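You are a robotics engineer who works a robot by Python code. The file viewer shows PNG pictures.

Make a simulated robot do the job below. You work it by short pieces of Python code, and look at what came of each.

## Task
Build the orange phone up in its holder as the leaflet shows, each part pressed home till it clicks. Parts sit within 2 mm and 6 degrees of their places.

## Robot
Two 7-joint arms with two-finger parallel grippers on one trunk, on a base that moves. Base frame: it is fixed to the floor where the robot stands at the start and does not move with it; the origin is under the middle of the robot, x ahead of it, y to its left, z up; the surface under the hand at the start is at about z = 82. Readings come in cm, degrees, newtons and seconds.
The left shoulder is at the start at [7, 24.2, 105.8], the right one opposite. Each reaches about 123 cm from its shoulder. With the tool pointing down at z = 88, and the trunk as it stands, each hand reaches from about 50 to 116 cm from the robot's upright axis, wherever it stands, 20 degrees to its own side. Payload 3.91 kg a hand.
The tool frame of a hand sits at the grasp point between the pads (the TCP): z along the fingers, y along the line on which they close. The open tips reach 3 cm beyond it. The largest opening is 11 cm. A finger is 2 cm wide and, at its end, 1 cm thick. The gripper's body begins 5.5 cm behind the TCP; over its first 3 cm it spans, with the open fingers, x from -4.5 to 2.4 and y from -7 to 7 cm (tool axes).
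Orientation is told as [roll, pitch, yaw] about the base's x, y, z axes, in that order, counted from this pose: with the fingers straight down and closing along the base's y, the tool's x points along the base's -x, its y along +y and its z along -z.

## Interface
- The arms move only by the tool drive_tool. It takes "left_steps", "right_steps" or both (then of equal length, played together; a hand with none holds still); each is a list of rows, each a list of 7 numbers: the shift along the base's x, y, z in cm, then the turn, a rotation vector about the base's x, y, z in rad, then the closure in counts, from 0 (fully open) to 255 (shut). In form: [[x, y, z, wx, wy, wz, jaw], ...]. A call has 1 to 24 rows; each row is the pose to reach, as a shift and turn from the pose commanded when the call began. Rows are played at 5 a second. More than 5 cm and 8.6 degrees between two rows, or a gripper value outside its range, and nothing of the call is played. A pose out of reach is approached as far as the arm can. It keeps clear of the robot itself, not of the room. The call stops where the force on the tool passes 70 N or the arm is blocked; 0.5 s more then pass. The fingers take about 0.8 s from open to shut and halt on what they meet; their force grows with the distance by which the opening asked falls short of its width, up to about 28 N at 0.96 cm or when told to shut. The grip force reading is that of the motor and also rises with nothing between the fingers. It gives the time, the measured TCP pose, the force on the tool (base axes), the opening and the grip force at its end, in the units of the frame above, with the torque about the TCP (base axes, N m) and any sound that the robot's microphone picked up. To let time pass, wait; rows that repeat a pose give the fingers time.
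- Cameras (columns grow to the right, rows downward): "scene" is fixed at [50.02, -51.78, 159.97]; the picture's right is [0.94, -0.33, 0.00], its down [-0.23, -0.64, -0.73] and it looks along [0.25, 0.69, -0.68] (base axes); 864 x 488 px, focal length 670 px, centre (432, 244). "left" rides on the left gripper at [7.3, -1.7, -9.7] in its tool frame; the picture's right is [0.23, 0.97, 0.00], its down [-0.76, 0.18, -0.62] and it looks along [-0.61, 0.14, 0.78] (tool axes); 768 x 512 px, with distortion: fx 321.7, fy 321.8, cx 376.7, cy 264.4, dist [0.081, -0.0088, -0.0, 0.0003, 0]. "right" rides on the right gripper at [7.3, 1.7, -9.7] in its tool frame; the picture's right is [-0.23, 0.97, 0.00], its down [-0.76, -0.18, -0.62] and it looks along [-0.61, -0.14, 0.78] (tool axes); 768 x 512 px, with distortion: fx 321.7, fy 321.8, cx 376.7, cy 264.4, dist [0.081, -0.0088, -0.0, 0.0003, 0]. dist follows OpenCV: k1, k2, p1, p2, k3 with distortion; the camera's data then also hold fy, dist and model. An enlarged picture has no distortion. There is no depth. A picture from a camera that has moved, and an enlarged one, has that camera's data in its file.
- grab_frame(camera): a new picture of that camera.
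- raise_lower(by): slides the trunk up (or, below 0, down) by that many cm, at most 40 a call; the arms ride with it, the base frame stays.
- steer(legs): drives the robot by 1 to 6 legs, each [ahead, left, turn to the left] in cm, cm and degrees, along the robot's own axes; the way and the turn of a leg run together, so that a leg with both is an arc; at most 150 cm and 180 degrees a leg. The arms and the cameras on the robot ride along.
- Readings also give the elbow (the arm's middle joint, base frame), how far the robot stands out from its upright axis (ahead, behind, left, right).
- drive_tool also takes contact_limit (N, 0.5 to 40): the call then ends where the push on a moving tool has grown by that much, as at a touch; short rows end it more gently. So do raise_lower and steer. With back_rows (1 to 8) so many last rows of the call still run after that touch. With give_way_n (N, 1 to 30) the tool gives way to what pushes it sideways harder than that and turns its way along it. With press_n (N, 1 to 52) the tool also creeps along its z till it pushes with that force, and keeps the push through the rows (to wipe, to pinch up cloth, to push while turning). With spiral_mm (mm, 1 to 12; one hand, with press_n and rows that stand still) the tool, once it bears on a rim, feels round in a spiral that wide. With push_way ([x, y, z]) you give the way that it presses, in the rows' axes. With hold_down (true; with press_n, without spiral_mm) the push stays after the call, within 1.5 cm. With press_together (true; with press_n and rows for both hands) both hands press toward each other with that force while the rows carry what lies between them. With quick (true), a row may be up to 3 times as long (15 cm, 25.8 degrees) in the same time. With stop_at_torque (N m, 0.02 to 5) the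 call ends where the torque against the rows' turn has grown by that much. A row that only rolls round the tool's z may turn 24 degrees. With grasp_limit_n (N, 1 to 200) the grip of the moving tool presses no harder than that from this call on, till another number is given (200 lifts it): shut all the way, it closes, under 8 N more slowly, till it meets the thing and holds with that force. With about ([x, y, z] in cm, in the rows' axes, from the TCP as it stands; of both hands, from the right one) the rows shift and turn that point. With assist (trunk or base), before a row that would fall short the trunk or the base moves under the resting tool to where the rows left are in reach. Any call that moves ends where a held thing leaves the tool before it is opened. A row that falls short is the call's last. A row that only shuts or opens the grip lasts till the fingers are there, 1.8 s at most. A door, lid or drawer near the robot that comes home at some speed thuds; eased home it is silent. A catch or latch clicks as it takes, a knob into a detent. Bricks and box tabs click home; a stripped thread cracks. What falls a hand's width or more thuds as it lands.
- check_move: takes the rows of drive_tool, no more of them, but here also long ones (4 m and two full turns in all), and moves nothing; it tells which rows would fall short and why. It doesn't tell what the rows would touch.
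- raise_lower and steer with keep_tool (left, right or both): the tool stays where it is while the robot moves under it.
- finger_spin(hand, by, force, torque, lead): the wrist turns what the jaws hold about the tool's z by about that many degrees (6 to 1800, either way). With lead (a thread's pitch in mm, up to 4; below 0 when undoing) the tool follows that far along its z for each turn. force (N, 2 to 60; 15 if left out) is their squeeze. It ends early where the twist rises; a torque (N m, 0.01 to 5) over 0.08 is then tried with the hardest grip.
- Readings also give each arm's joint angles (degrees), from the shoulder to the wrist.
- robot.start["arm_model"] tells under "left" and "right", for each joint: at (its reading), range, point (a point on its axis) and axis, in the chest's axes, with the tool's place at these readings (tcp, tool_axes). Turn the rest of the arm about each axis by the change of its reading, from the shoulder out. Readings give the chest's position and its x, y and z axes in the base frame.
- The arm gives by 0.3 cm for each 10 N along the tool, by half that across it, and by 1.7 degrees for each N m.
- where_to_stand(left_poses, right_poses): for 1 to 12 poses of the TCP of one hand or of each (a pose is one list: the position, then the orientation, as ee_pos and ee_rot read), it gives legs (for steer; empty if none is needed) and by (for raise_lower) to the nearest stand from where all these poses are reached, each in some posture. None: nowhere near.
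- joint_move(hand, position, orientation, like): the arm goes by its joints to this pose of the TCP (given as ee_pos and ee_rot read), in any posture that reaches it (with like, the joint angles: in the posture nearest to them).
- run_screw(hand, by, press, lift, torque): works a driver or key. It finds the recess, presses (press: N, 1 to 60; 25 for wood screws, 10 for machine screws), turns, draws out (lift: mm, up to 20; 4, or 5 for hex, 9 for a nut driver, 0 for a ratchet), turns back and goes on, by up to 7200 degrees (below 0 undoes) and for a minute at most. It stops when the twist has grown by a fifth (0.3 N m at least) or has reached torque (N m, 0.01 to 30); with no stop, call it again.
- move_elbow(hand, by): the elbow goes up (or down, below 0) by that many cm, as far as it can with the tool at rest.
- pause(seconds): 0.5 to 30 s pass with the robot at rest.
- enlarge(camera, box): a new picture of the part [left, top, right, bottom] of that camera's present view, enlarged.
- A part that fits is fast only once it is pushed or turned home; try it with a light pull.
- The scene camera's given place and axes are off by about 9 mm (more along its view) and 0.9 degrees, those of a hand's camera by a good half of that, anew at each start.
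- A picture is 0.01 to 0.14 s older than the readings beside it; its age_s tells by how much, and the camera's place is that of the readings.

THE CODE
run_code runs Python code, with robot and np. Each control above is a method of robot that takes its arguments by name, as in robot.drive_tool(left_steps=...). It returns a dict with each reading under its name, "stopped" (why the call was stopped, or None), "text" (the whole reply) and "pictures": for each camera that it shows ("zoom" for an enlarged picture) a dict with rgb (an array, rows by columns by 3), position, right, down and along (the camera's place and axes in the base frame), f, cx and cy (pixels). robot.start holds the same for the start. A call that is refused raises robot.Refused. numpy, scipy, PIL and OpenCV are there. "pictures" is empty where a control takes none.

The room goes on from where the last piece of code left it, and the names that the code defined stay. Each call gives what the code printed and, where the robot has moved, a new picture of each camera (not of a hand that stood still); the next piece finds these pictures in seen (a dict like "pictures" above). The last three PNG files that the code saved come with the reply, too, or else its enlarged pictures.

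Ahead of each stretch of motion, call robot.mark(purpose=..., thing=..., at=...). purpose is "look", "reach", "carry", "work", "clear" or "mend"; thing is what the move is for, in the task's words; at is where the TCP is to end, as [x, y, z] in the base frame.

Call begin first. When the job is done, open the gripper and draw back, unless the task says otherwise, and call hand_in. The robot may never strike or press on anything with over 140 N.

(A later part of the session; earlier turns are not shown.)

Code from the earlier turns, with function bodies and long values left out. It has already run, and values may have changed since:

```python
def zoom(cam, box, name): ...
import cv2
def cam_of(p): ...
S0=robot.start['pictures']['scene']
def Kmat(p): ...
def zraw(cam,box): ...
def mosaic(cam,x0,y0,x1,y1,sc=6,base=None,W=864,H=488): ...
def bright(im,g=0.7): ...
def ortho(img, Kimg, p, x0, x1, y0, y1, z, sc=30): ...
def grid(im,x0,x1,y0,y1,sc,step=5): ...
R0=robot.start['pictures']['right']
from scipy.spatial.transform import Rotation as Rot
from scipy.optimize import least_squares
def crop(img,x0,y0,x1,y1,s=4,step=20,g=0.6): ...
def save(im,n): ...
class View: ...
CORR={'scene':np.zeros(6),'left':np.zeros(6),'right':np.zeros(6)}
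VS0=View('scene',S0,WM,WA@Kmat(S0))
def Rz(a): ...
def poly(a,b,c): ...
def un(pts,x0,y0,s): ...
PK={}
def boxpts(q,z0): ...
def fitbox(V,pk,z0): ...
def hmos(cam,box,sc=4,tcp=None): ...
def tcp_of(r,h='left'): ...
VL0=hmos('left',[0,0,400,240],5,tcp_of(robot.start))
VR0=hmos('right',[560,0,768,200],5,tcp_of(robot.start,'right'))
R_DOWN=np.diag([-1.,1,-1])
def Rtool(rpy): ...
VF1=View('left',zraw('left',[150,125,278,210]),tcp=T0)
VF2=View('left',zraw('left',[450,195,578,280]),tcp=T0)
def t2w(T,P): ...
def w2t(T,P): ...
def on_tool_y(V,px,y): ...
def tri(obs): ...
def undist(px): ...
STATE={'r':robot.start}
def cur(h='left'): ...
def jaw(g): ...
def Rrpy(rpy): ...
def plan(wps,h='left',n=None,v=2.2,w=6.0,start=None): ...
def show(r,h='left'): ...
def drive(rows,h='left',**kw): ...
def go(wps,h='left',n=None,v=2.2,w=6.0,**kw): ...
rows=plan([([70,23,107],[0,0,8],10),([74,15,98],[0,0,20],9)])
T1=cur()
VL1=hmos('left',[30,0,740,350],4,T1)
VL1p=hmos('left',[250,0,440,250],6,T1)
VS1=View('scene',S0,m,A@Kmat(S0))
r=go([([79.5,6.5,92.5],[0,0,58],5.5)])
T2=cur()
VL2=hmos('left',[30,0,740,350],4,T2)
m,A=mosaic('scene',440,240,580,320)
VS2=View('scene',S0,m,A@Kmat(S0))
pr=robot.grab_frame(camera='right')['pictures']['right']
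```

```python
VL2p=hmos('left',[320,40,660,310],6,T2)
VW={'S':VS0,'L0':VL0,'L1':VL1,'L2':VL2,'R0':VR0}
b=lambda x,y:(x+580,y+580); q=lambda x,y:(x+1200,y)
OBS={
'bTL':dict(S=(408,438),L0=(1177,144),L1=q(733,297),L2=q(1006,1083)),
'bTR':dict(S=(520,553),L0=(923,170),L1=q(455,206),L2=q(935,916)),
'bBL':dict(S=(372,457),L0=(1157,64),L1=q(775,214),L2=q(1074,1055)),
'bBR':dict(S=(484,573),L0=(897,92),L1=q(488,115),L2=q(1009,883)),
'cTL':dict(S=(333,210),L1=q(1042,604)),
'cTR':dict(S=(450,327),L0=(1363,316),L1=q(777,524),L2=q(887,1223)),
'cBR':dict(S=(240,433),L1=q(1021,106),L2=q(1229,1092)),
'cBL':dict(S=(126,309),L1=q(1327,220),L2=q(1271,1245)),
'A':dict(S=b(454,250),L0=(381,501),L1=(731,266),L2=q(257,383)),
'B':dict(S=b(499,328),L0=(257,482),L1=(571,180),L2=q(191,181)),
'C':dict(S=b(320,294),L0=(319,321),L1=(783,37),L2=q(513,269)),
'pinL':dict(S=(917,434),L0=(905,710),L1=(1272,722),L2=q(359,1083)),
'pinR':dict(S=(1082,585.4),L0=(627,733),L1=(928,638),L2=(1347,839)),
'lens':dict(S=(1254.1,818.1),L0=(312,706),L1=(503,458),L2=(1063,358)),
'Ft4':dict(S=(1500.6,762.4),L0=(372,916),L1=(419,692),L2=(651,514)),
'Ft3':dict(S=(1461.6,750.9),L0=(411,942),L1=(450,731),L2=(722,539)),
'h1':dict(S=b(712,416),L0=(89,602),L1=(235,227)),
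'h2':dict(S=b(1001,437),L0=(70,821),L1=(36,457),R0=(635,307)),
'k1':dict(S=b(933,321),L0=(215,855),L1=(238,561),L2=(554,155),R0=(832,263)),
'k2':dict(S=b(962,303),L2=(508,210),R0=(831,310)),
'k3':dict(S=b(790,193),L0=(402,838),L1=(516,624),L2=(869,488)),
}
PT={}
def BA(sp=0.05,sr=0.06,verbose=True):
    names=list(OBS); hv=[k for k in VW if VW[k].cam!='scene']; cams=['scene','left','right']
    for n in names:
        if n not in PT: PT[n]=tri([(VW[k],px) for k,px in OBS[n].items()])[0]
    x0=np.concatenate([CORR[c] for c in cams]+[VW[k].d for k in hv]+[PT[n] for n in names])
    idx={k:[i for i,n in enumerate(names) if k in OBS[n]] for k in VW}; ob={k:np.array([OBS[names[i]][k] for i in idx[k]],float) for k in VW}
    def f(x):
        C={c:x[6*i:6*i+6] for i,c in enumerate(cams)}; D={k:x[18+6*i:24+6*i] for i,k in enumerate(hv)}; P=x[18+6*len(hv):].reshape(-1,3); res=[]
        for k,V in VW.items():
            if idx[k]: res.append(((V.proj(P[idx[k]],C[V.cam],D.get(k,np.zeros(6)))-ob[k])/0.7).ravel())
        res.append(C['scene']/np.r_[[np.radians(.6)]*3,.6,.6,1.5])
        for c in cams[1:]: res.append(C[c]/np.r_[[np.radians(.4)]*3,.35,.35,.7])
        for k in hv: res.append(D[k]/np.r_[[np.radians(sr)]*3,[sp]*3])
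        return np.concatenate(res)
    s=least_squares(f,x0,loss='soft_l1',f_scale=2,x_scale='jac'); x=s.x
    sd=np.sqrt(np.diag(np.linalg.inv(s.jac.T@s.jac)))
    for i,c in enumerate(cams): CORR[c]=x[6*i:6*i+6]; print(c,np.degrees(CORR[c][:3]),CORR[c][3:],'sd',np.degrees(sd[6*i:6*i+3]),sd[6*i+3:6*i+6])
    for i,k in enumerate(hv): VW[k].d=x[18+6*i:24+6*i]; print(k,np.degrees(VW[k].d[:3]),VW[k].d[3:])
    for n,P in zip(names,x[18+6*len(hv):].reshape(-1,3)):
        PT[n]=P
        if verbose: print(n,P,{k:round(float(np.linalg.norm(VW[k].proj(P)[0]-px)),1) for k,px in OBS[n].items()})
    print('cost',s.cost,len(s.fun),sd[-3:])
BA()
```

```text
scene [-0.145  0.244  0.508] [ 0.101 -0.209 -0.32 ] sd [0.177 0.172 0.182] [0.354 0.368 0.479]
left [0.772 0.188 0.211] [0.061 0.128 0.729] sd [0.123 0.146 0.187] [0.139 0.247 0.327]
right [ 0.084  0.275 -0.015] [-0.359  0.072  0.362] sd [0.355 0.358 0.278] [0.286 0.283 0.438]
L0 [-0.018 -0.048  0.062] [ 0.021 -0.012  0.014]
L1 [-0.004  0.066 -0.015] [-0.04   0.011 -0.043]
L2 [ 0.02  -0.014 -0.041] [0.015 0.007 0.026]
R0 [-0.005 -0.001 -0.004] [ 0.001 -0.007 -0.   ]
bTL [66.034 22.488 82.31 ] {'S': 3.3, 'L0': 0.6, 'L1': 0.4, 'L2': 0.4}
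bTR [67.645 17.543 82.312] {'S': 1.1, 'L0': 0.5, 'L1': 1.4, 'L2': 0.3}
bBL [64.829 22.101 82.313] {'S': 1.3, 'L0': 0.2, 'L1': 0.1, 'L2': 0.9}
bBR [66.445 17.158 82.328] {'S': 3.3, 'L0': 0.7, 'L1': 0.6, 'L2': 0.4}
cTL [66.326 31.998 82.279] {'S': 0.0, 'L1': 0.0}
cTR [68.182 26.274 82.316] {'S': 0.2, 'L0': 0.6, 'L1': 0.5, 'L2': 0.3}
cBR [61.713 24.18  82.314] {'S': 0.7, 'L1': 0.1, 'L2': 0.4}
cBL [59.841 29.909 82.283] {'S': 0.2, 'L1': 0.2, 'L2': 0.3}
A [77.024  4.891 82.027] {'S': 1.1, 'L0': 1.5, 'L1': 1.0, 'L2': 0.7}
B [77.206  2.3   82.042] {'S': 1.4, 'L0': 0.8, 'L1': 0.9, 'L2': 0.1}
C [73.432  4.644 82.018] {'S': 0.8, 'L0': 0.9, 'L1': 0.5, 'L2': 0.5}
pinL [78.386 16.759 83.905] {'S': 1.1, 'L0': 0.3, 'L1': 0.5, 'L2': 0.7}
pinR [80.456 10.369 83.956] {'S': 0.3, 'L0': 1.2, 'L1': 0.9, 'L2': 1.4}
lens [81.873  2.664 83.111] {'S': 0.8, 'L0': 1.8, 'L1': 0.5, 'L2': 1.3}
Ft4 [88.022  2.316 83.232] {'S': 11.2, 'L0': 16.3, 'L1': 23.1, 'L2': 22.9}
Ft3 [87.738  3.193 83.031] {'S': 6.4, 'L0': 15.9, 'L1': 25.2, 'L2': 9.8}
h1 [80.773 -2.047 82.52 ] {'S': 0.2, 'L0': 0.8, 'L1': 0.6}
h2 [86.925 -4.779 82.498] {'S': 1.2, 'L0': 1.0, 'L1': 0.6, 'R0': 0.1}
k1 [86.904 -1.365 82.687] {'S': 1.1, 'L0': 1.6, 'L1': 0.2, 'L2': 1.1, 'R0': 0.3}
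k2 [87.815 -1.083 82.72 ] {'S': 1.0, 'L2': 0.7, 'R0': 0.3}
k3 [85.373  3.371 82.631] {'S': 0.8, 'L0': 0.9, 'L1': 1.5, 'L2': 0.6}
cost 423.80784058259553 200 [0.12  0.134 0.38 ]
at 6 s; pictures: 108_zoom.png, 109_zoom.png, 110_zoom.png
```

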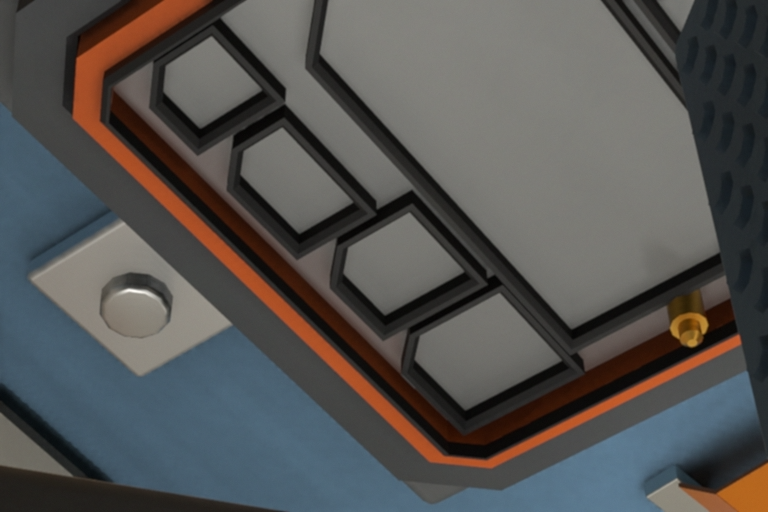

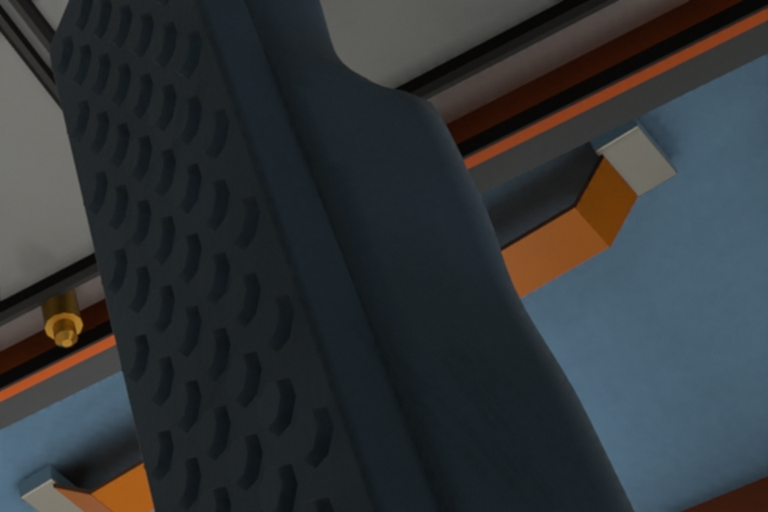

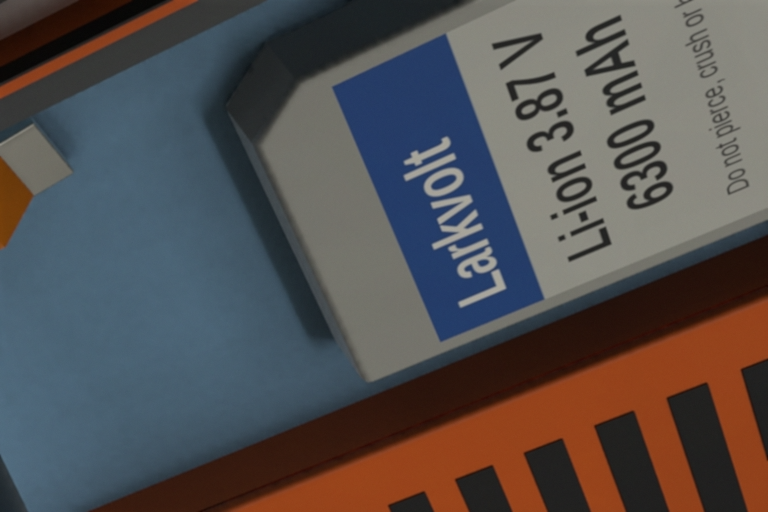

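```python
OBS['Ft4']=dict(S=(1500.6,762.4),L0=(411,942),L1=(450,731),L2=(651,514))
del OBS['Ft3']; PT.pop('Ft3'); PT.pop('Ft4')
OBS['Ft0']=dict(S=tuple(PK['F']['t0']),L0=(372,916),L1=(419,692),L2=(655,447))
OBS['bTL'].pop('S'); OBS['bBR'].pop('S')
MP=np.array([7.32,-1.68,-9.74]); U,_,Vt=np.linalg.svd(np.array([[0.2272,0.9738,0],[-0.761,0.1775,-0.624],[-0.608,0.142,0.781]])); MR=U@Vt
def toolpose(V,d=None):
    R,pos=V.pose(np.zeros(6),d); Rt=R.T@MR; return pos-Rt@MP,Rt
# finger corner observations: (view, hand view key, gap, side, which x, px)
FO=[(VF1,'L0',11.0,-1,1,(549.3,149.3)),(VF1,'L0',11.0,-1,0,(555.8,410.8)),(VF2,'L0',11.0,1,1,(338.3,83.8)),(VF2,'L0',11.0,1,0,(223.3,293.3)),
(VL1,'L1',9.21,-1,1,(895,590)),(VL1,'L1',9.21,-1,0,(892,762)),(VL1,'L1',9.21,1,1,q(556,779)),(VL1,'L1',9.21,1,0,q(487,917)),
(VL2,'L2',5.66,-1,1,(1072,626)),(VL2,'L2',5.66,1,1,q(408,746)),(VL2,'L2',5.66,1,0,q(349,885)),
(VS1,'L1',9.21,1,1,(174.8,222.3)),(VS1,'L1',9.21,1,0,(236.8,190.3)),(VS2,'L2',5.66,1,1,(181,399)),(VS2,'L2',5.66,-1,1,(425,443))]
FP=np.array([-.2,1.8,3.0,0.05,0.0])
LEVEL=[['bTL','bTR','bBL','bBR'],['cTL','cTR','cBR','cBL'],['A','B','C'],['pinL','pinR'],['k1','k2','k3']]
def BA(sp=0.05,sr=0.06,verbose=True):
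    global FP
    names=list(OBS); hv=[k for k in VW if VW[k].cam!='scene']; cams=['scene','left','right']
    for n in names:
        if n not in PT: PT[n]=tri([(VW[k],px) for k,px in OBS[n].items()])[0]
    x0=np.concatenate([CORR[c] for c in cams]+[VW[k].d for k in hv]+[PT[n] for n in names]+[FP])
    idx={k:[i for i,n in enumerate(names) if k in OBS[n]] for k in VW}; ob={k:np.array([OBS[names[i]][k] for i in idx[k]],float) for k in VW}
    def fo(x,C,D):
        fp=x[-5:]; out=[]
        for V,k,g,sg,w,px in FO:
            tp,Rt=toolpose(VW[k],D[k]); P=tp+Rt@[fp[w],fp[4]+sg*(g/2+fp[3]),fp[2]]
            out.append(V.proj(P,C[V.cam],D[k] if V.cam!='scene' else np.zeros(6))[0]-px)
        return np.array(out)
    def f(x):
        C={c:x[6*i:6*i+6] for i,c in enumerate(cams)}; D={k:x[18+6*i:24+6*i] for i,k in enumerate(hv)}; P=x[18+6*len(hv):-5].reshape(-1,3); res=[]
        for k,V in VW.items():
            if idx[k]: res.append(((V.proj(P[idx[k]],C[V.cam],D.get(k,np.zeros(6)))-ob[k])/0.7).ravel())
        res.append(C['scene']/np.r_[[np.radians(.6)]*3,.6,.6,1.5])
        for c in cams[1:]: res.append(C[c]/np.r_[[np.radians(.4)]*3,.35,.35,.7])
        for k in hv: res.append(D[k]/np.r_[[np.radians(sr)]*3,[sp]*3])
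        res.append(fo(x,C,D).ravel()/1.5); res.append([(x[-3]-3)/.1,x[-1]/.02])
        for g in LEVEL:
            z=np.array([P[names.index(n)][2] for n in g]); res.append((z-z.mean())/.005)
        return np.concatenate(res)
    s=least_squares(f,x0,loss='soft_l1',f_scale=2,x_scale='jac'); x=s.x
    sd=np.sqrt(np.diag(np.linalg.inv(s.jac.T@s.jac)))
    for i,c in enumerate(cams): CORR[c]=x[6*i:6*i+6]; print(c,np.degrees(CORR[c][:3]),CORR[c][3:],'sd',np.degrees(sd[6*i:6*i+3]),sd[6*i+3:6*i+6])
    for i,k in enumerate(hv): VW[k].d=x[18+6*i:24+6*i]; print(k,np.degrees(VW[k].d[:3]),VW[k].d[3:])
    for n,P in zip(names,x[18+6*len(hv):-5].reshape(-1,3)):
        PT[n]=P
        if verbose: print(n,P,{k:round(float(np.linalg.norm(VW[k].proj(P)[0]-px)),1) for k,px in OBS[n].items()})
    FP=x[-5:]; print('FP',FP,sd[-5:]); print(fo(x,CORR,{k:VW[k].d for k in hv}).T)
    print('cost',s.cost,len(s.fun))
BA()
```

```text
scene [-0.228  0.325  0.418] [ 0.301 -0.406 -0.644] sd [0.131 0.112 0.074] [0.223 0.234 0.343]
left [0.846 0.059 0.154] [-0.02   0.405  0.399] sd [0.094 0.088 0.049] [0.048 0.116 0.125]
right [ 0.112  0.262 -0.133] [-0.336  0.234  0.144] sd [0.347 0.333 0.263] [0.269 0.267 0.39 ]
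L0 [-0.025 -0.029  0.064] [ 0.015 -0.03   0.041]
L1 [ 0.015  0.051 -0.036] [-0.05   0.018 -0.041]
L2 [ 0.02  -0.01  -0.037] [ 0.026  0.018 -0.005]
R0 [-0.003 -0.002 -0.006] [ 0.003 -0.007  0.002]
bTL [66.079 22.5   82.779] {'L0': 0.4, 'L1': 0.5, 'L2': 0.4}
bTR [67.688 17.56  82.777] {'S': 1.2, 'L0': 0.2, 'L1': 1.3, 'L2': 0.5}
bBL [64.869 22.117 82.779] {'S': 1.4, 'L0': 0.1, 'L1': 0.1, 'L2': 0.9}
bBR [66.482 17.18  82.778] {'L0': 0.4, 'L1': 0.7, 'L2': 0.5}
cTL [66.365 31.997 82.794] {'S': 0.1, 'L1': 0.1}
cTR [68.221 26.289 82.794] {'S': 0.3, 'L0': 0.5, 'L1': 0.3, 'L2': 0.3}
cBR [61.754 24.193 82.794] {'S': 0.5, 'L1': 0.0, 'L2': 0.4}
cBL [59.886 29.907 82.793] {'S': 0.1, 'L1': 0.1, 'L2': 0.3}
A [77.072  4.915 82.439] {'S': 1.4, 'L0': 1.3, 'L1': 0.9, 'L2': 1.0}
B [77.257  2.326 82.44 ] {'S': 1.4, 'L0': 1.0, 'L1': 0.5, 'L2': 0.3}
C [73.479  4.668 82.439] {'S': 0.5, 'L0': 1.3, 'L1': 0.6, 'L2': 0.3}
pinL [78.427 16.773 84.359] {'S': 0.7, 'L0': 0.6, 'L1': 0.6, 'L2': 1.0}
pinR [80.509 10.39  84.362] {'S': 0.5, 'L0': 1.5, 'L1': 0.6, 'L2': 1.3}
lens [81.923  2.687 83.514] {'S': 0.4, 'L0': 1.9, 'L1': 0.8, 'L2': 0.9}
Ft4 [88.658  2.706 82.971] {'S': 0.2, 'L0': 1.0, 'L1': 0.8, 'L2': 0.5}
h1 [80.827 -2.029 82.902] {'S': 0.1, 'L0': 0.5, 'L1': 0.4}
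h2 [86.981 -4.761 82.871] {'S': 1.1, 'L0': 0.7, 'L1': 0.4, 'R0': 0.2}
k1 [86.964 -1.341 83.058] {'S': 1.0, 'L0': 1.7, 'L1': 1.0, 'L2': 1.0, 'R0': 0.7}
k2 [87.887 -1.046 83.059] {'S': 0.9, 'L2': 1.0, 'R0': 0.6}
k3 [85.412  3.396 83.056] {'S': 0.4, 'L0': 1.6, 'L1': 1.6, 'L2': 0.4}
Ft0 [88.024  1.968 82.977] {'S': 0.5, 'L0': 0.5, 'L1': 2.3, 'L2': 1.6}
FP [-0.95   0.988  3.03   0.084 -0.002] [0.129 0.13  0.099 0.016 0.02 ]
[[ 0.21  -0.168 -0.216  0.431  0.091 -0.711  1.789  0.484 -0.134 -0.799 -1.42   0.273  0.171 -0.555 -1.482]
 [ 0.674  1.139 -0.084 -2.075 -1.644 -4.975 -0.093  1.157  1.433 -0.325  4.874  0.79   0.507  1.014 -0.99 ]]
cost 72.85041578488773 244
at 6 s; pictures: none, as the robot has not moved
```

```python
import inspect
FO=[f for f in FO if not (f[0] is VL2 and f[4]==0) and not (f[0] is VL1 and f[4]==0 and f[3]==-1)]
BA(verbose=False)
c2=lambda x,y:((x+.5)/2-.5+60,(y+.5)/2-.5+800); c3=lambda x,y:((x+.5)/3-.5+890,(y+.5)/3-.5+340)
print('floor main TL',tri([(VL1p,c2(1135,688)),(VS0,c3(232,305)),(VL2,q(279,1077))]))
print('floor gold TL',tri([(VL1p,c2(1130,932)),(VS0,c3(374,184))]))
print('floor blue TL',tri([(VL1p,c2(857,851)),(VS0,c3(508,323))]))
print('rim ear TL',tri([(VL1p,c2(626,839)),(VS0,c3(644,400))]))
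print('rim F TL',tri([(VL1p,c2(345,769)),(VS0,c3(790,536))]))
print('orange TL1',tri([(VL1p,c2(1130,1046)),(VS0,c3(425,108))]))
print('orange TR1',tri([(VL1p,c2(134,824)),(VS0,c3(961,577))]))
print('gasket TR1',tri([(VL1p,c2(156,798)),(VS0,c3(924,570))]))
print('gasket TL1',tri([(VL1p,c2(1121,1019)),(VS0,c3(405,115))]))
PH=dict(o=np.array([*((PT['pinL']+PT['pinR'])/2)[:2],0]),yaw=18.07)
def p2w(P): return np.atleast_2d(P)@Rz(PH['yaw']).T+PH['o']
def w2p(P): return (np.atleast_2d(P)-PH['o'])@Rz(PH['yaw'])
def orthoV(V,u0,u1,v0,v1,z,sc=100,o=None,yaw=None,g=.7,step=1):
    o=PH['o'] if o is None else np.array([o[0],o[1],0]); Rw=Rz(PH['yaw'] if yaw is None else yaw); R,pos=V.pose()
    M=np.c_[-Rw[:,1]/sc,-Rw[:,0]/sc,Rw@[u1,v1,z]+o-pos]
    im=cv2.warpPerspective(V.img,V.K@R@M,(int((v1-v0)*sc),int((u1-u0)*sc)),flags=cv2.INTER_CUBIC|cv2.WARP_INVERSE_MAP)
    return grid(bright(im,g),u0,u1,v0,v1,sc,step)
save(np.hstack([orthoV(VL1p,-15,6,-5,5,83.35,65),orthoV(VL2p,-15,6,-5,5,83.35,65)]),'a.png')
```

```text
scene [-0.208  0.338  0.437] [ 0.321 -0.434 -0.644] sd [0.131 0.112 0.073] [0.224 0.234 0.345]
left [0.837 0.055 0.184] [-0.016  0.399  0.401] sd [0.094 0.088 0.049] [0.048 0.116 0.126]
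right [ 0.118  0.255 -0.121] [-0.33   0.237  0.155] sd [0.347 0.332 0.263] [0.269 0.267 0.39 ]
L0 [-0.024 -0.027  0.062] [ 0.011 -0.031  0.038]
L1 [ 0.015  0.052 -0.037] [-0.048  0.017 -0.041]
L2 [ 0.025 -0.008 -0.039] [ 0.029  0.02  -0.002]
R0 [-0.003 -0.002 -0.006] [ 0.003 -0.007  0.002]
FP [-0.941  0.996  3.031  0.082 -0.002] [0.128 0.13  0.099 0.017 0.02 ]
[[ 0.04  -0.457 -0.381  0.174  0.012  1.662  0.296 -0.156 -0.97   0.321  0.222 -0.461 -1.543]
 [ 0.167  0.688  0.337 -1.681 -1.914  0.138  1.374  1.283 -0.19   0.703  0.438  0.965 -0.948]]
cost 64.63418906142147 240
floor main TL (array([79.951, 16.897, 83.517]), [0.053, 0.042, 0.014])
floor gold TL (array([81.712, 17.901, 83.496]), [0.038, 0.038])
floor blue TL (array([82.198, 15.897, 83.503]), [0.041, 0.041])
rim ear TL (array([82.874, 14.423, 83.745]), [0.04, 0.04])
rim F TL (array([83.456, 12.516, 83.728]), [0.04, 0.04])
orange TL1 (array([82.342, 18.297, 83.883]), [0.037, 0.037])
orange TR1 (array([84.579, 11.438, 83.905]), [0.031, 0.031])
gasket TR1 (array([84.229, 11.492, 84.038]), [0.011, 0.011])
gasket TL1 (array([82.037, 18.053, 84.121]), [0.034, 0.034])
at 6 s; pictures: a.png
```

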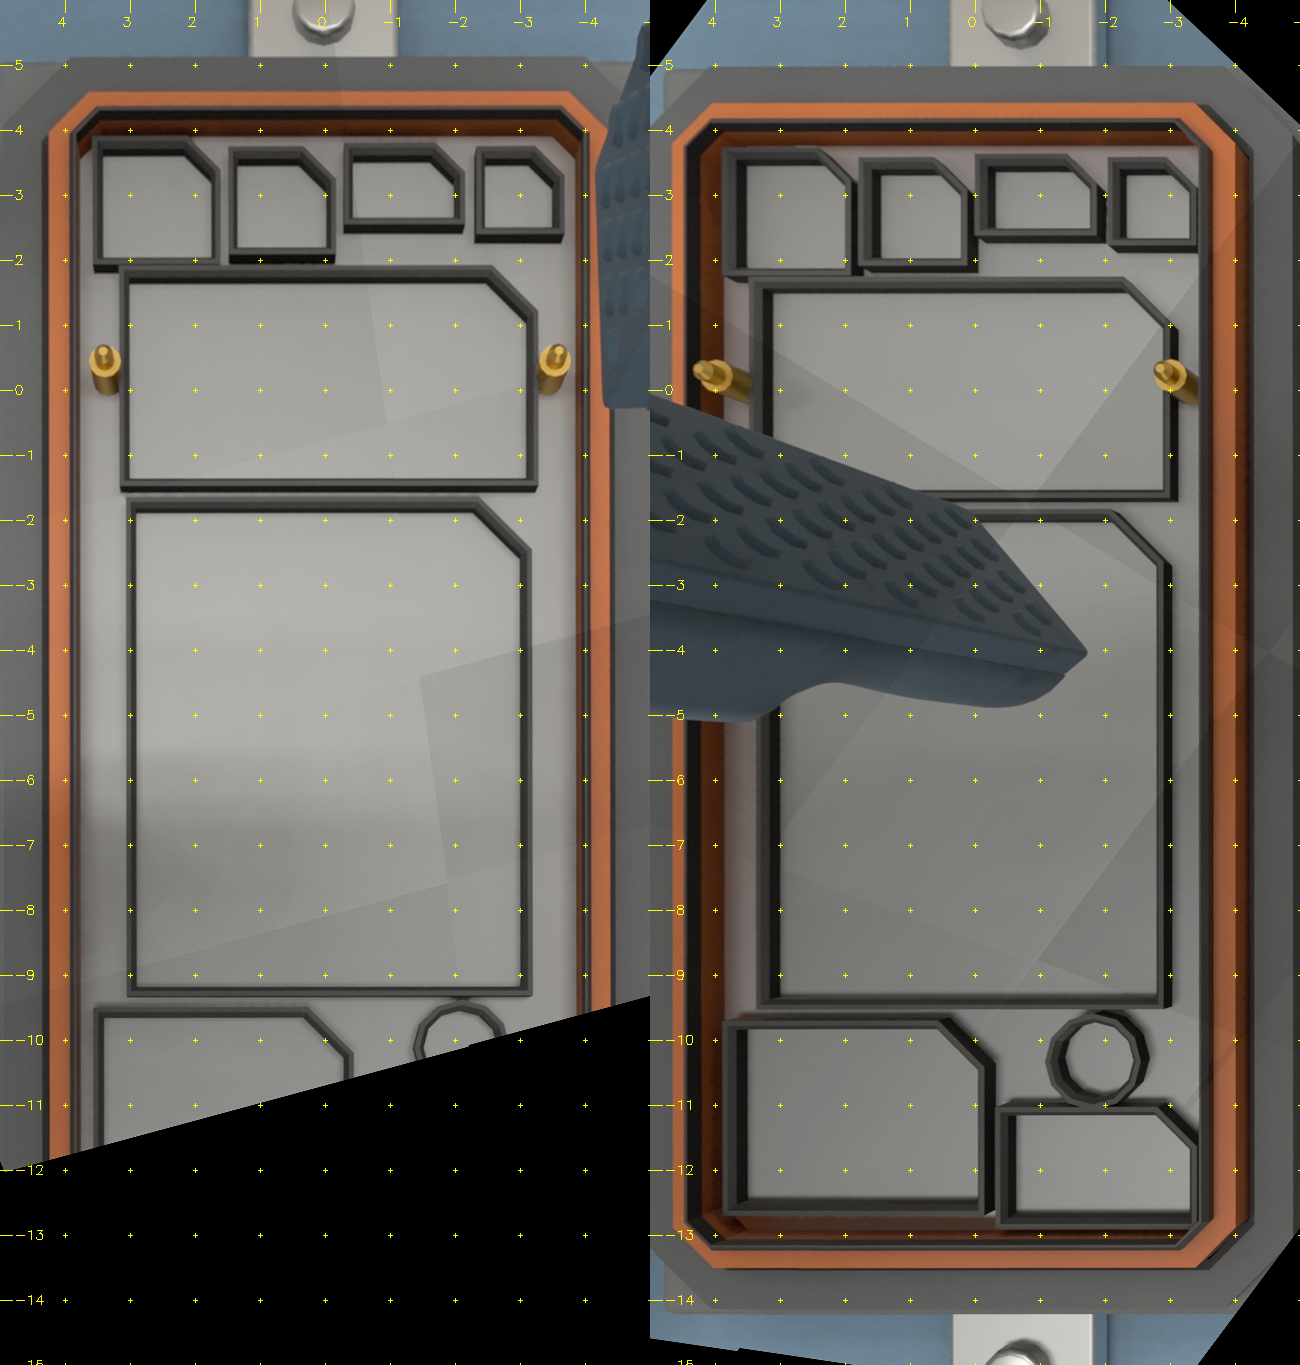

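```python
from scipy.ndimage import map_coordinates, gaussian_filter1d
VL1p.d=VL1.d.copy(); VL2p.d=VL2.d.copy()
def measure(V,segs,Rs=8,step=10,minG=2.0,margin=0.12):
    """segs: list of (P0,P1,bright_dir or None). returns (idx, t, px, normal)"""
    if not hasattr(V,'fl'): V.fl=[V.img[...,i].astype(np.float32) for i in range(3)]
    out=[]; H,W=V.img.shape[:2]; rr=np.arange(-Rs-3,Rs+3.01,.5)
    for i,sg in enumerate(segs):
        if sg is None: continue
        P0,P1,bd=sg; a,b_=V.proj([P0,P1]); L=np.linalg.norm(b_-a)
        if L<6 or L>20000: continue
        tg=(b_-a)/L; n=np.array([-tg[1],tg[0]])
        if bd is not None and (V.proj(P0+.01*np.array(bd))[0]-a)@n<0: n=-n
        for t in np.linspace(margin,1-margin,int(np.clip(L/step,2,14))):
            c=V.proj(P0+(P1-P0)*t)[0]
            if not(Rs+6<c[0]<W-Rs-6 and Rs+6<c[1]<H-Rs-6): continue
            if getattr(V,'mask',None) is not None and V.mask[int(c[1]),int(c[0])]: continue
            G=c+rr[:,None,None]*n+np.arange(-2,2.1)[None,:,None]*tg
            pr=np.array([map_coordinates(ch,[G[...,1],G[...,0]],order=1).mean(1) for ch in V.fl])
            if pr.sum(0).min()<1: continue
            g=gaussian_filter1d(pr,1.6,axis=1,order=1)*2
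            g=g.mean(0) if bd is not None else np.sqrt((g**2).mean(0))
            j=6+np.argmax(g[6:-6])
            if g[j]<minG or g[j]<g[j-1] or g[j]<g[j+1]: continue
            off=rr[j]+.5*.5*(g[j-1]-g[j+1])/(g[j-1]-2*g[j]+g[j+1]-1e-9)
            out.append((i,t,c+off*n,n))
    return out
def eres(V,segs,ms,d=None):
    if not ms: return np.zeros(0)
    P=np.array([segs[i][0]+(segs[i][1]-segs[i][0])*t for i,t,_,_ in ms])
    return ((V.proj(P,None,d)-np.array([m[2] for m in ms]))*np.array([m[3] for m in ms])).sum(1)
def fmask(V,gap,extra=None):
    tp,Rt=toolpose(V); m=np.zeros(V.img.shape[:2],np.uint8)
    for sg in (-1,1):
        for (z0,z1,th,w) in ((0,3.05,1.1,1.05),(-5.5,.6,1.75,1.1)):
            P=np.array([[x,sg*y,z] for x in (-w,w) for y in (gap/2-.05,gap/2+th) for z in (z0,z1)])@Rt.T+tp
            cv2.fillConvexPoly(m,cv2.convexHull(V.proj(P).astype(np.int32)),1)
    # gripper body: below a line in the picture
    l=(V.K@np.linalg.inv(VL1.K)@np.array([[-2000,1020-2190*.161,1],[5000,1020+4810*.161,1],[5000,5000,1],[-2000,5000,1]]).T).T
    cv2.fillConvexPoly(m,l[:,:2].astype(np.int32),1)
    for P in (extra or []): cv2.fillConvexPoly(m,cv2.convexHull(V.proj(P).astype(np.int32)),1)
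    V.mask=cv2.dilate(m,np.ones((17,17),np.uint8))
fmask(VL0,11); fmask(VL1p,9.21); fmask(VL2p,5.66); fmask(VL1,9.21); fmask(VL2,5.66)
POCK={'gold':[2.68,2.62,1.7,1.7,.45],'blue':[2.7,.72,1.4,1.4,.42],'ear':[2.95,-1.15,1.0,1.6,.38],'F':[2.85,-2.9,1.1,1.1,.36],
'main':[0,0,3.1,6.1,.6],'bat':[-5.65,0,7.4,5.9,.7],'sub':[-11.1,1.65,2.7,3.7,.6],'spk':[-12,-2,1.6,2.8,.5]}
def pock_segs(pk,zf,hv,campos,Rw,o,skip=()):
    u,v,a,b_,c=pk; pl=poly(a,b_,c)+[u,v]; W=np.c_[pl,np.zeros(5)]@Rw.T+o; out=[]
    for i in range(5):
        P0,P1=W[i].copy(),W[(i+1)%5].copy(); t=P1-P0; nin=np.array([t[1],-t[0],0])/np.linalg.norm(t)
        dv=campos-(P0+P1)/2-[0,0,zf]; s=dv@nin/dv[2]
        P0[2]=P1[2]=zf if s>0 else zf+hv
        out.append(None if (i in skip or s<-0.62) else (P0,P1,nin))
    return out
def phone_segs(x,V,names=None):
    Rw=Rz(x[0]); out=[]; cp=V.pose()[1]
    for j,k in enumerate(POCK):
        if names is None or k in names: out+=pock_segs(x[3+5*j:8+5*j],x[1],x[2],cp,Rw,PH['o'])
    return out
x=np.r_[18.07,83.48,.17,np.concatenate(list(POCK.values()))]
Vs=[VS0,VL0,VL1p,VL2p]
for Rs in (10,6,4):
    sg0=[phone_segs(x,V) for V in Vs]; MS=[measure(V,s_,Rs,minG=4) for V,s_ in zip(Vs,sg0)]
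    def ff(x):
        out=[]
        for V,ms,s0 in zip(Vs,MS,sg0):
            s1=phone_segs(x,V); s1=[a_ if a_ is not None else b_ for a_,b_ in zip(s1,s0)]; out.append(eres(V,s1,ms))
        return np.concatenate(out)
    s=least_squares(ff,x,loss='cauchy',f_scale=.7); x=s.x
    print(Rs,len(s.fun),np.median(np.abs(s.fun)),x[:3])
PX=x.copy(); PH['yaw']=x[0]; ZF=x[1]
for j,k in enumerate(POCK): POCK[k]=x[3+5*j:8+5*j]; print(k,POCK[k],p2w([*POCK[k][:2],ZF]))
for n,a_,b_ in (('rim ear',(626,839),(644,400)),('rim F',(345,769),(790,536)),('orange TL1',(1130,1046),(425,108)),('orange TR1',(134,824),(961,577)),('gasket TR1',(156,800),(924,570)),('gasket TL1',(1121,1019),(405,115))):
    P,e=tri([(VL1p,c2(*a_)),(VS0,c3(*b_))]); print(n,w2p(P)-[0,0,ZF],e)
print('pin',w2p(PT['pinL'])-[0,0,ZF],w2p(PT['pinR'])-[0,0,ZF], 'shoulder',w2p(tri([(VL1p,c2(1227,551)),(VS0,c3(81,308))])[0])-[0,0,ZF])
```

```text
10 921 0.18589913171240352 [18.091 83.453  0.209]
6 958 0.18479127321313688 [18.087 83.453  0.209]
4 951 0.18994765899417398 [18.089 83.452  0.21 ]
gold [2.619 2.612 1.657 1.656 0.416] [[81.143 16.875 83.452]]
blue [2.619 0.709 1.357 1.355 0.415] [[81.733 15.066 83.452]]
ear [ 2.869 -1.145  0.956  1.557  0.368] [[82.547 13.381 83.452]]
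F [ 2.768 -2.898  1.056  1.057  0.37 ] [[82.995 11.683 83.452]]
main [-0.034  0.007  3.058  6.064  0.617] [[79.43  13.575 83.452]]
bat [-5.64   0.006  7.263  5.865  0.718] [[74.101 11.834 83.452]]
sub [-11.055   1.595   2.663   3.687   0.642] [[68.46  11.663 83.452]]
spk [-11.929  -2.047   1.803   2.757   0.515] [[68.761  7.929 83.452]]
rim ear [[ 3.496 -0.226  0.23 ]] [0.001, 0.001]
rim F [[ 3.455 -2.221  0.214]] [0.001, 0.001]
orange TL1 [[4.2   3.628 0.361]] [0.002, 0.002]
orange TR1 [[ 4.19  -3.597  0.389]] [0.011, 0.011]
gasket TR1 [[ 3.881 -3.434  0.524]] [0.024, 0.024]
gasket TL1 [[3.834 3.489 0.601]] [0.005, 0.005]
pin [[0.    3.357 0.901]] [[-0.    -3.357  0.904]] shoulder [[0.019 3.366 0.597]]
at 6 s; pictures: none, as the robot has not moved
```

```python
def prism_segs(pl,z0,z1,Rw,o,campos,bottom=True):
    """visible edges of a convex prism (pl clockwise from above)"""
    n=len(pl); T=np.c_[pl,np.full(n,z1)]@Rw.T+o; B=np.c_[pl,np.full(n,z0)]@Rw.T+o; vis=[]
    for i in range(n):
        t=pl[(i+1)%n]-pl[i]; no=Rw@np.array([-t[1],t[0],0])/np.linalg.norm(t); dv=campos-T[i]; vis.append(no@dv/np.linalg.norm(dv))
    out=[]
    for i in range(n):
        j=(i+1)%n
        out.append((T[i],T[j],None) if not(0<vis[i]<.12) else None)
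        out.append((B[i],B[j],None) if vis[i]>.2 and bottom else None)
        out.append((T[j],B[j],None) if max(vis[i],vis[j])>.2 and not(0<min(vis[i],vis[j])<.15) and bottom else None)
    return out
def efit(segf,x0,Vs,Rss=(10,6,4),prior=None,minG=2.0,quiet=False):
    x=np.array(x0,float)
    for Rs in Rss:
        sg0=[segf(x,V) for V in Vs]; MS=[measure(V,s_,Rs,minG=minG) for V,s_ in zip(Vs,sg0)]
        def ff(x):
            out=[]
            for V,ms,s0 in zip(Vs,MS,sg0):
                s1=segf(x,V); s1=[a_ if a_ is not None else b_ for a_,b_ in zip(s1,s0)]; out.append(eres(V,s1,ms))
            if prior: out.append(prior(x))
            return np.concatenate(out)
        s=least_squares(ff,x,loss='cauchy',f_scale=max(.7,Rs/6),x_scale='jac'); x=s.x
    if not quiet: print('  n',[len(m) for m in MS],'med',round(float(np.median(np.abs(s.fun))),2),'inl',round(float(np.mean(np.abs(s.fun)<1.2)),2))
    return x
def overlay(V,segs,pad=60,s=2,g=.6,pts=None):
    P=np.array([p for sg in segs if sg is not None for p in sg[:2]]); px=V.proj(P)
    x0,y0=np.maximum(px.min(0)-pad,0).astype(int); x1,y1=np.minimum(px.max(0)+pad,V.img.shape[1::-1]).astype(int)
    im=cv2.resize(bright(V.img[y0:y1,x0:x1],g),None,fx=s,fy=s,interpolation=cv2.INTER_CUBIC)
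    for sg in segs:
        if sg is None: continue
        a_,b_=(V.proj([sg[0],sg[1]])-[x0,y0]+.5)*s-.5
        for t in np.linspace(0,1,max(2,int(np.linalg.norm(b_-a_)/7))): cv2.circle(im,tuple(((a_+(b_-a_)*t)*16).astype(int).tolist()),12,(0,255,0),-1,cv2.LINE_AA,4)
    return im
def hcat(ims):
    H=max(i.shape[0] for i in ims); return np.hstack([np.pad(i,((0,H-i.shape[0]),(0,4),(0,0))) for i in ims])
PART={}
def boxseg(x,V): return prism_segs(poly(*x[4:7]),0,x[7],Rz(x[3]),x[:3],V.pose()[1])
for k,Vs in (('gold',[VS0,VL0,VL1,VL2]),('F',[VS0,VL0,VL1,VL2]),('ear',[VS0,VL0,VL1])):
    q0,e=fitbox(VS0,PK[k],82.3); x=efit(boxseg,[q0[0],q0[1],82.3,*q0[2:]],Vs,(5,3)); PART[k]=x; print(k,x)
def rect(a,b): return np.array([[a/2,b/2],[a/2,-b/2],[-a/2,-b/2],[-a/2,b/2]])
def rseg(x,V): return prism_segs(rect(*x[4:6]),0,x[6],Rz(x[3]),x[:3],V.pose()[1])
k1=tri([(VS0,b(643,349)),(VL2,(1120,62))])[0]; k2=tri([(VS0,b(567,211)),(VL2,(1261,446))])[0]; print(k1,k2,(k2-k1)@Rz(18.1))
dd=(k2-k1)@Rz(18.1)
BL1=efit(rseg,[*((k1+k2)/2)[:2],82.3,18.1,dd[0],dd[1],k1[2]-82.3],[VS0,VL0,VL1,VL2],(5,3),minG=1); print(BL1)
k1,k2=PT['k3'],PT['k2']; dd=np.abs((k2-k1)@Rz(18.1))
BL2=efit(rseg,[*((k1+k2)/2)[:2],82.3,18.1,dd[0],dd[1],k1[2]-82.3],[VS0,VL0,VL1,VL2],(5,3),minG=1); print(BL2)
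for k,B in (('gold',BL1),('F',BL2)):
    x=PART[k]; print(k,((np.c_[poly(*x[4:7]),np.zeros(5)]@Rz(x[3]).T+x[:3]-B[:3])@Rz(B[3]))[:,:2]-[B[4]/2,0])
xs=efit(lambda x,V:pock_segs([x[0],x[1],1.556,2.757,.515],ZF,.21,V.pose()[1],Rz(PH['yaw']),PH['o']),[-11.9,-2.047],[VS0,VL0,VL2p],(6,4,3),minG=4); print(xs)
POCK['spk']=np.array([xs[0],xs[1],1.556,2.757,.515])
save(hcat([overlay(V,pock_segs(POCK['spk'],ZF,.21,V.pose()[1],Rz(PH['yaw']),PH['o']),40,1.5) for V in (VS0,VL0,VL2p)]),'a.png')
save(hcat([overlay(V,boxseg(PART['gold'],V),40,2.5) for V in (VS0,VL1,VL2)]),'b.png')
```

```text
n [22, 42, 39, 47] med 0.28 inl 0.96
gold [81.915  2.685 82.351 71.605  1.585  1.59   0.4    0.869]
  n [18, 17, 26, 44] med 0.29 inl 0.95
F [  87.954    2.648   82.32  -130.771    0.991    0.992    0.353    0.685]
  n [15, 28, 8] med 0.16 inl 0.88
ear [ 84.622   6.522  82.314 145.372   0.904   1.491   0.347   0.599]
[79.941  0.061 83.241] [79.922  4.646 83.082] [ 1.406  4.364 -0.159]
  n [63, 50, 61, 49] med 0.26 inl 0.96
[79.934  2.359 82.323 18.071  1.394  4.383  0.797]
  n [56, 57, 59, 60] med 0.29 inl 0.88
[86.643  1.175 82.19  18.054  0.985  4.987  0.912]
gold [[ 1.118  0.806]
 [ 2.076  0.098]
 [ 2.16  -0.461]
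 [ 1.455 -1.414]
 [ 0.176 -0.469]]
F [[1.043 0.314]
 [0.712 0.86 ]
 [0.832 1.345]
 [1.377 1.675]
 [1.891 0.827]]
  n [22, 12, 42] med 0.56 inl 0.68
[-11.753  -2.047]
at 6 s; pictures: a.png, b.png
```

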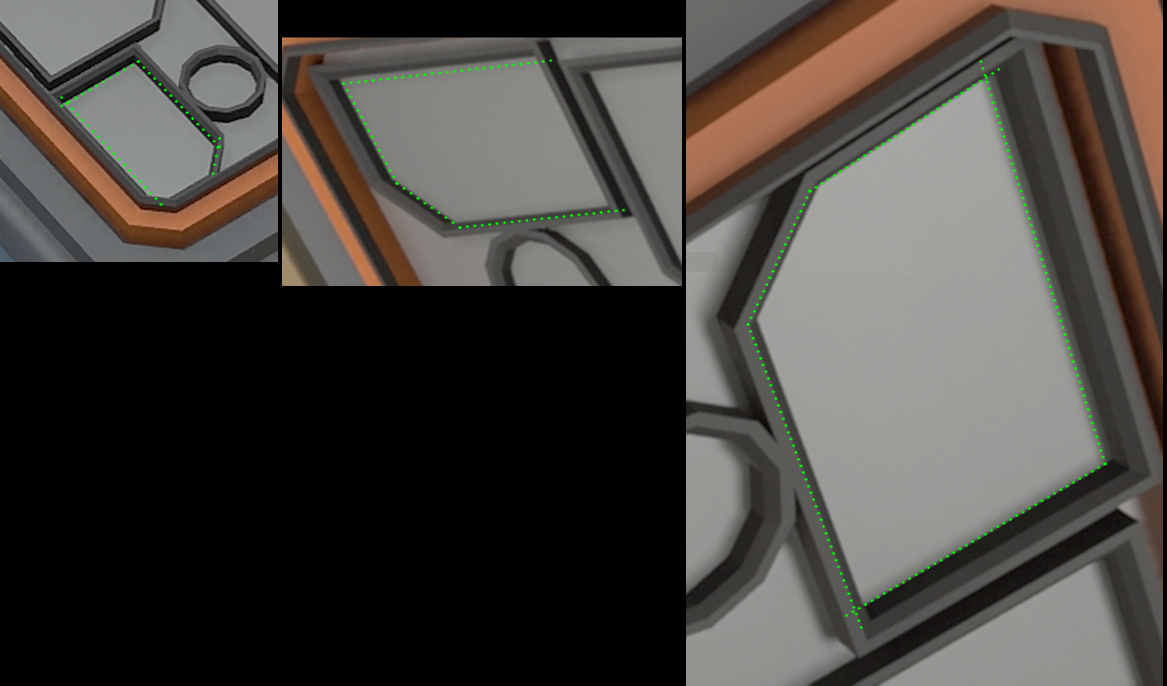

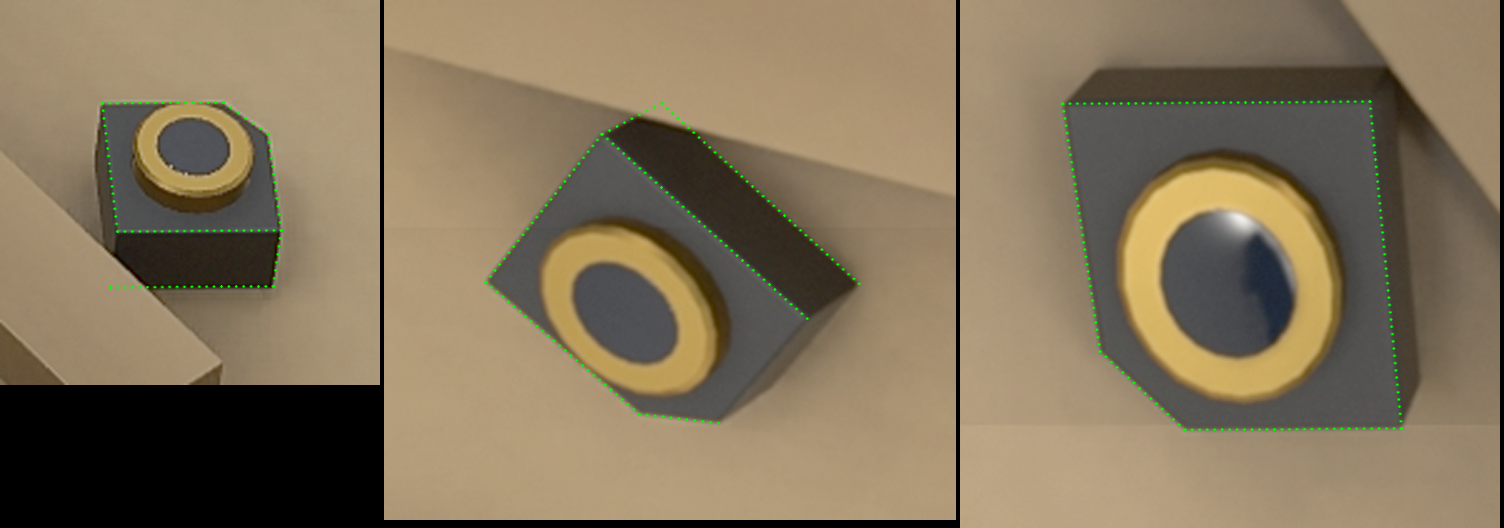

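```python
def jaw(g): return float(np.clip(255*(1-(g-0.05)/11.2),0,255))
ZB=82.32; TIP=np.array([0.02,0,3.03])
PART['gold'][[2,4,5,7]]=[ZB,1.595,1.595,.9]; PART['F'][[2,4,5,7]]=[ZB,.995,.995,.69]; PART['ear'][2]=ZB
BL2[6]+=BL2[2]-ZB; BL2[2]=ZB
def tcp_for(tip,rpy,off=(0,0,0)): return np.array(tip,float)-Rtool(rpy)@(TIP+off)
def snap(box=(190,0,560,290),sc=5,extra=None):
    V=hmos('left',list(box),sc,cur()); V.gap=STATE['r']['left_finger_gap']; fmask(V,V.gap,extra); return V
def localize(V,segf,Rss=(22,12,6,4),sp=.08,sr=.08,minG=2.5):
    for Rs in Rss:
        sg=segf(V); ms=measure(V,sg,Rs,step=14,minG=minG)
        s=least_squares(lambda d:np.r_[eres(V,sg,ms,d),2*d/np.r_[[np.radians(sr)]*3,[sp]*3]],V.d,loss='cauchy',f_scale=max(1.,Rs/5),x_scale='jac'); V.d=s.x
    tp,Rt=toolpose(V); V.tip=tp+Rt@TIP; V.rpy=Rot.from_matrix(Rt@R_DOWN).as_euler('xyz',degrees=True)
    print('loc n',len(ms),'med',round(float(np.median(np.abs(s.fun))),2),'inl',round(float(np.mean(np.abs(s.fun)<1.5)),2),'d',np.degrees(V.d[:3]),V.d[3:],'tip',V.tip,'rpy',V.rpy)
    return sg
ONB=['gold','F','ear']; EMPTY=list(POCK)
def world_segs(V):
    sg=rseg(BL1,V)+rseg(BL2,V)
    for k in ONB: sg+=boxseg(PART[k],V)
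    for k in EMPTY: sg+=pock_segs(POCK[k],ZF,.21,V.pose()[1],Rz(PH['yaw']),PH['o'])
    return sg
g=PART['gold']; rpy=[0,0,g[3]]
tgt=tcp_for([g[0],g[1],84.3],rpy)
robot.mark(purpose='reach',thing='gold-ringed camera',at=tcp_for([g[0],g[1],83.25],rpy).tolist())
r=go([(tgt+[0,0,1.2],rpy,2.1),(tgt,rpy,1.9)],v=1.5)
V=snap(); sg=localize(V,world_segs)
save(overlay(V,sg,400,1),'a.png')
```

```text
t 7.3 stop None | pos [81.82, 2.72, 87.35] rot [-0.4, 0.0, 71.8] F [-0.7, -1.5, 0.4] T [0.03, 0.01, -0.01] gap 1.91 gF 0.1
   extra {"left joints allow a turn about the tool's z of": [300.0, -30.0]}
loc n 126 med 0.33 inl 0.98 d [-0.004 -0.008  0.007] [-0.025  0.023 -0.021] tip [81.8    2.576 84.264] rpy [-0.287  0.212 71.686]
at 7 s; pictures: scene, left, a.png
```

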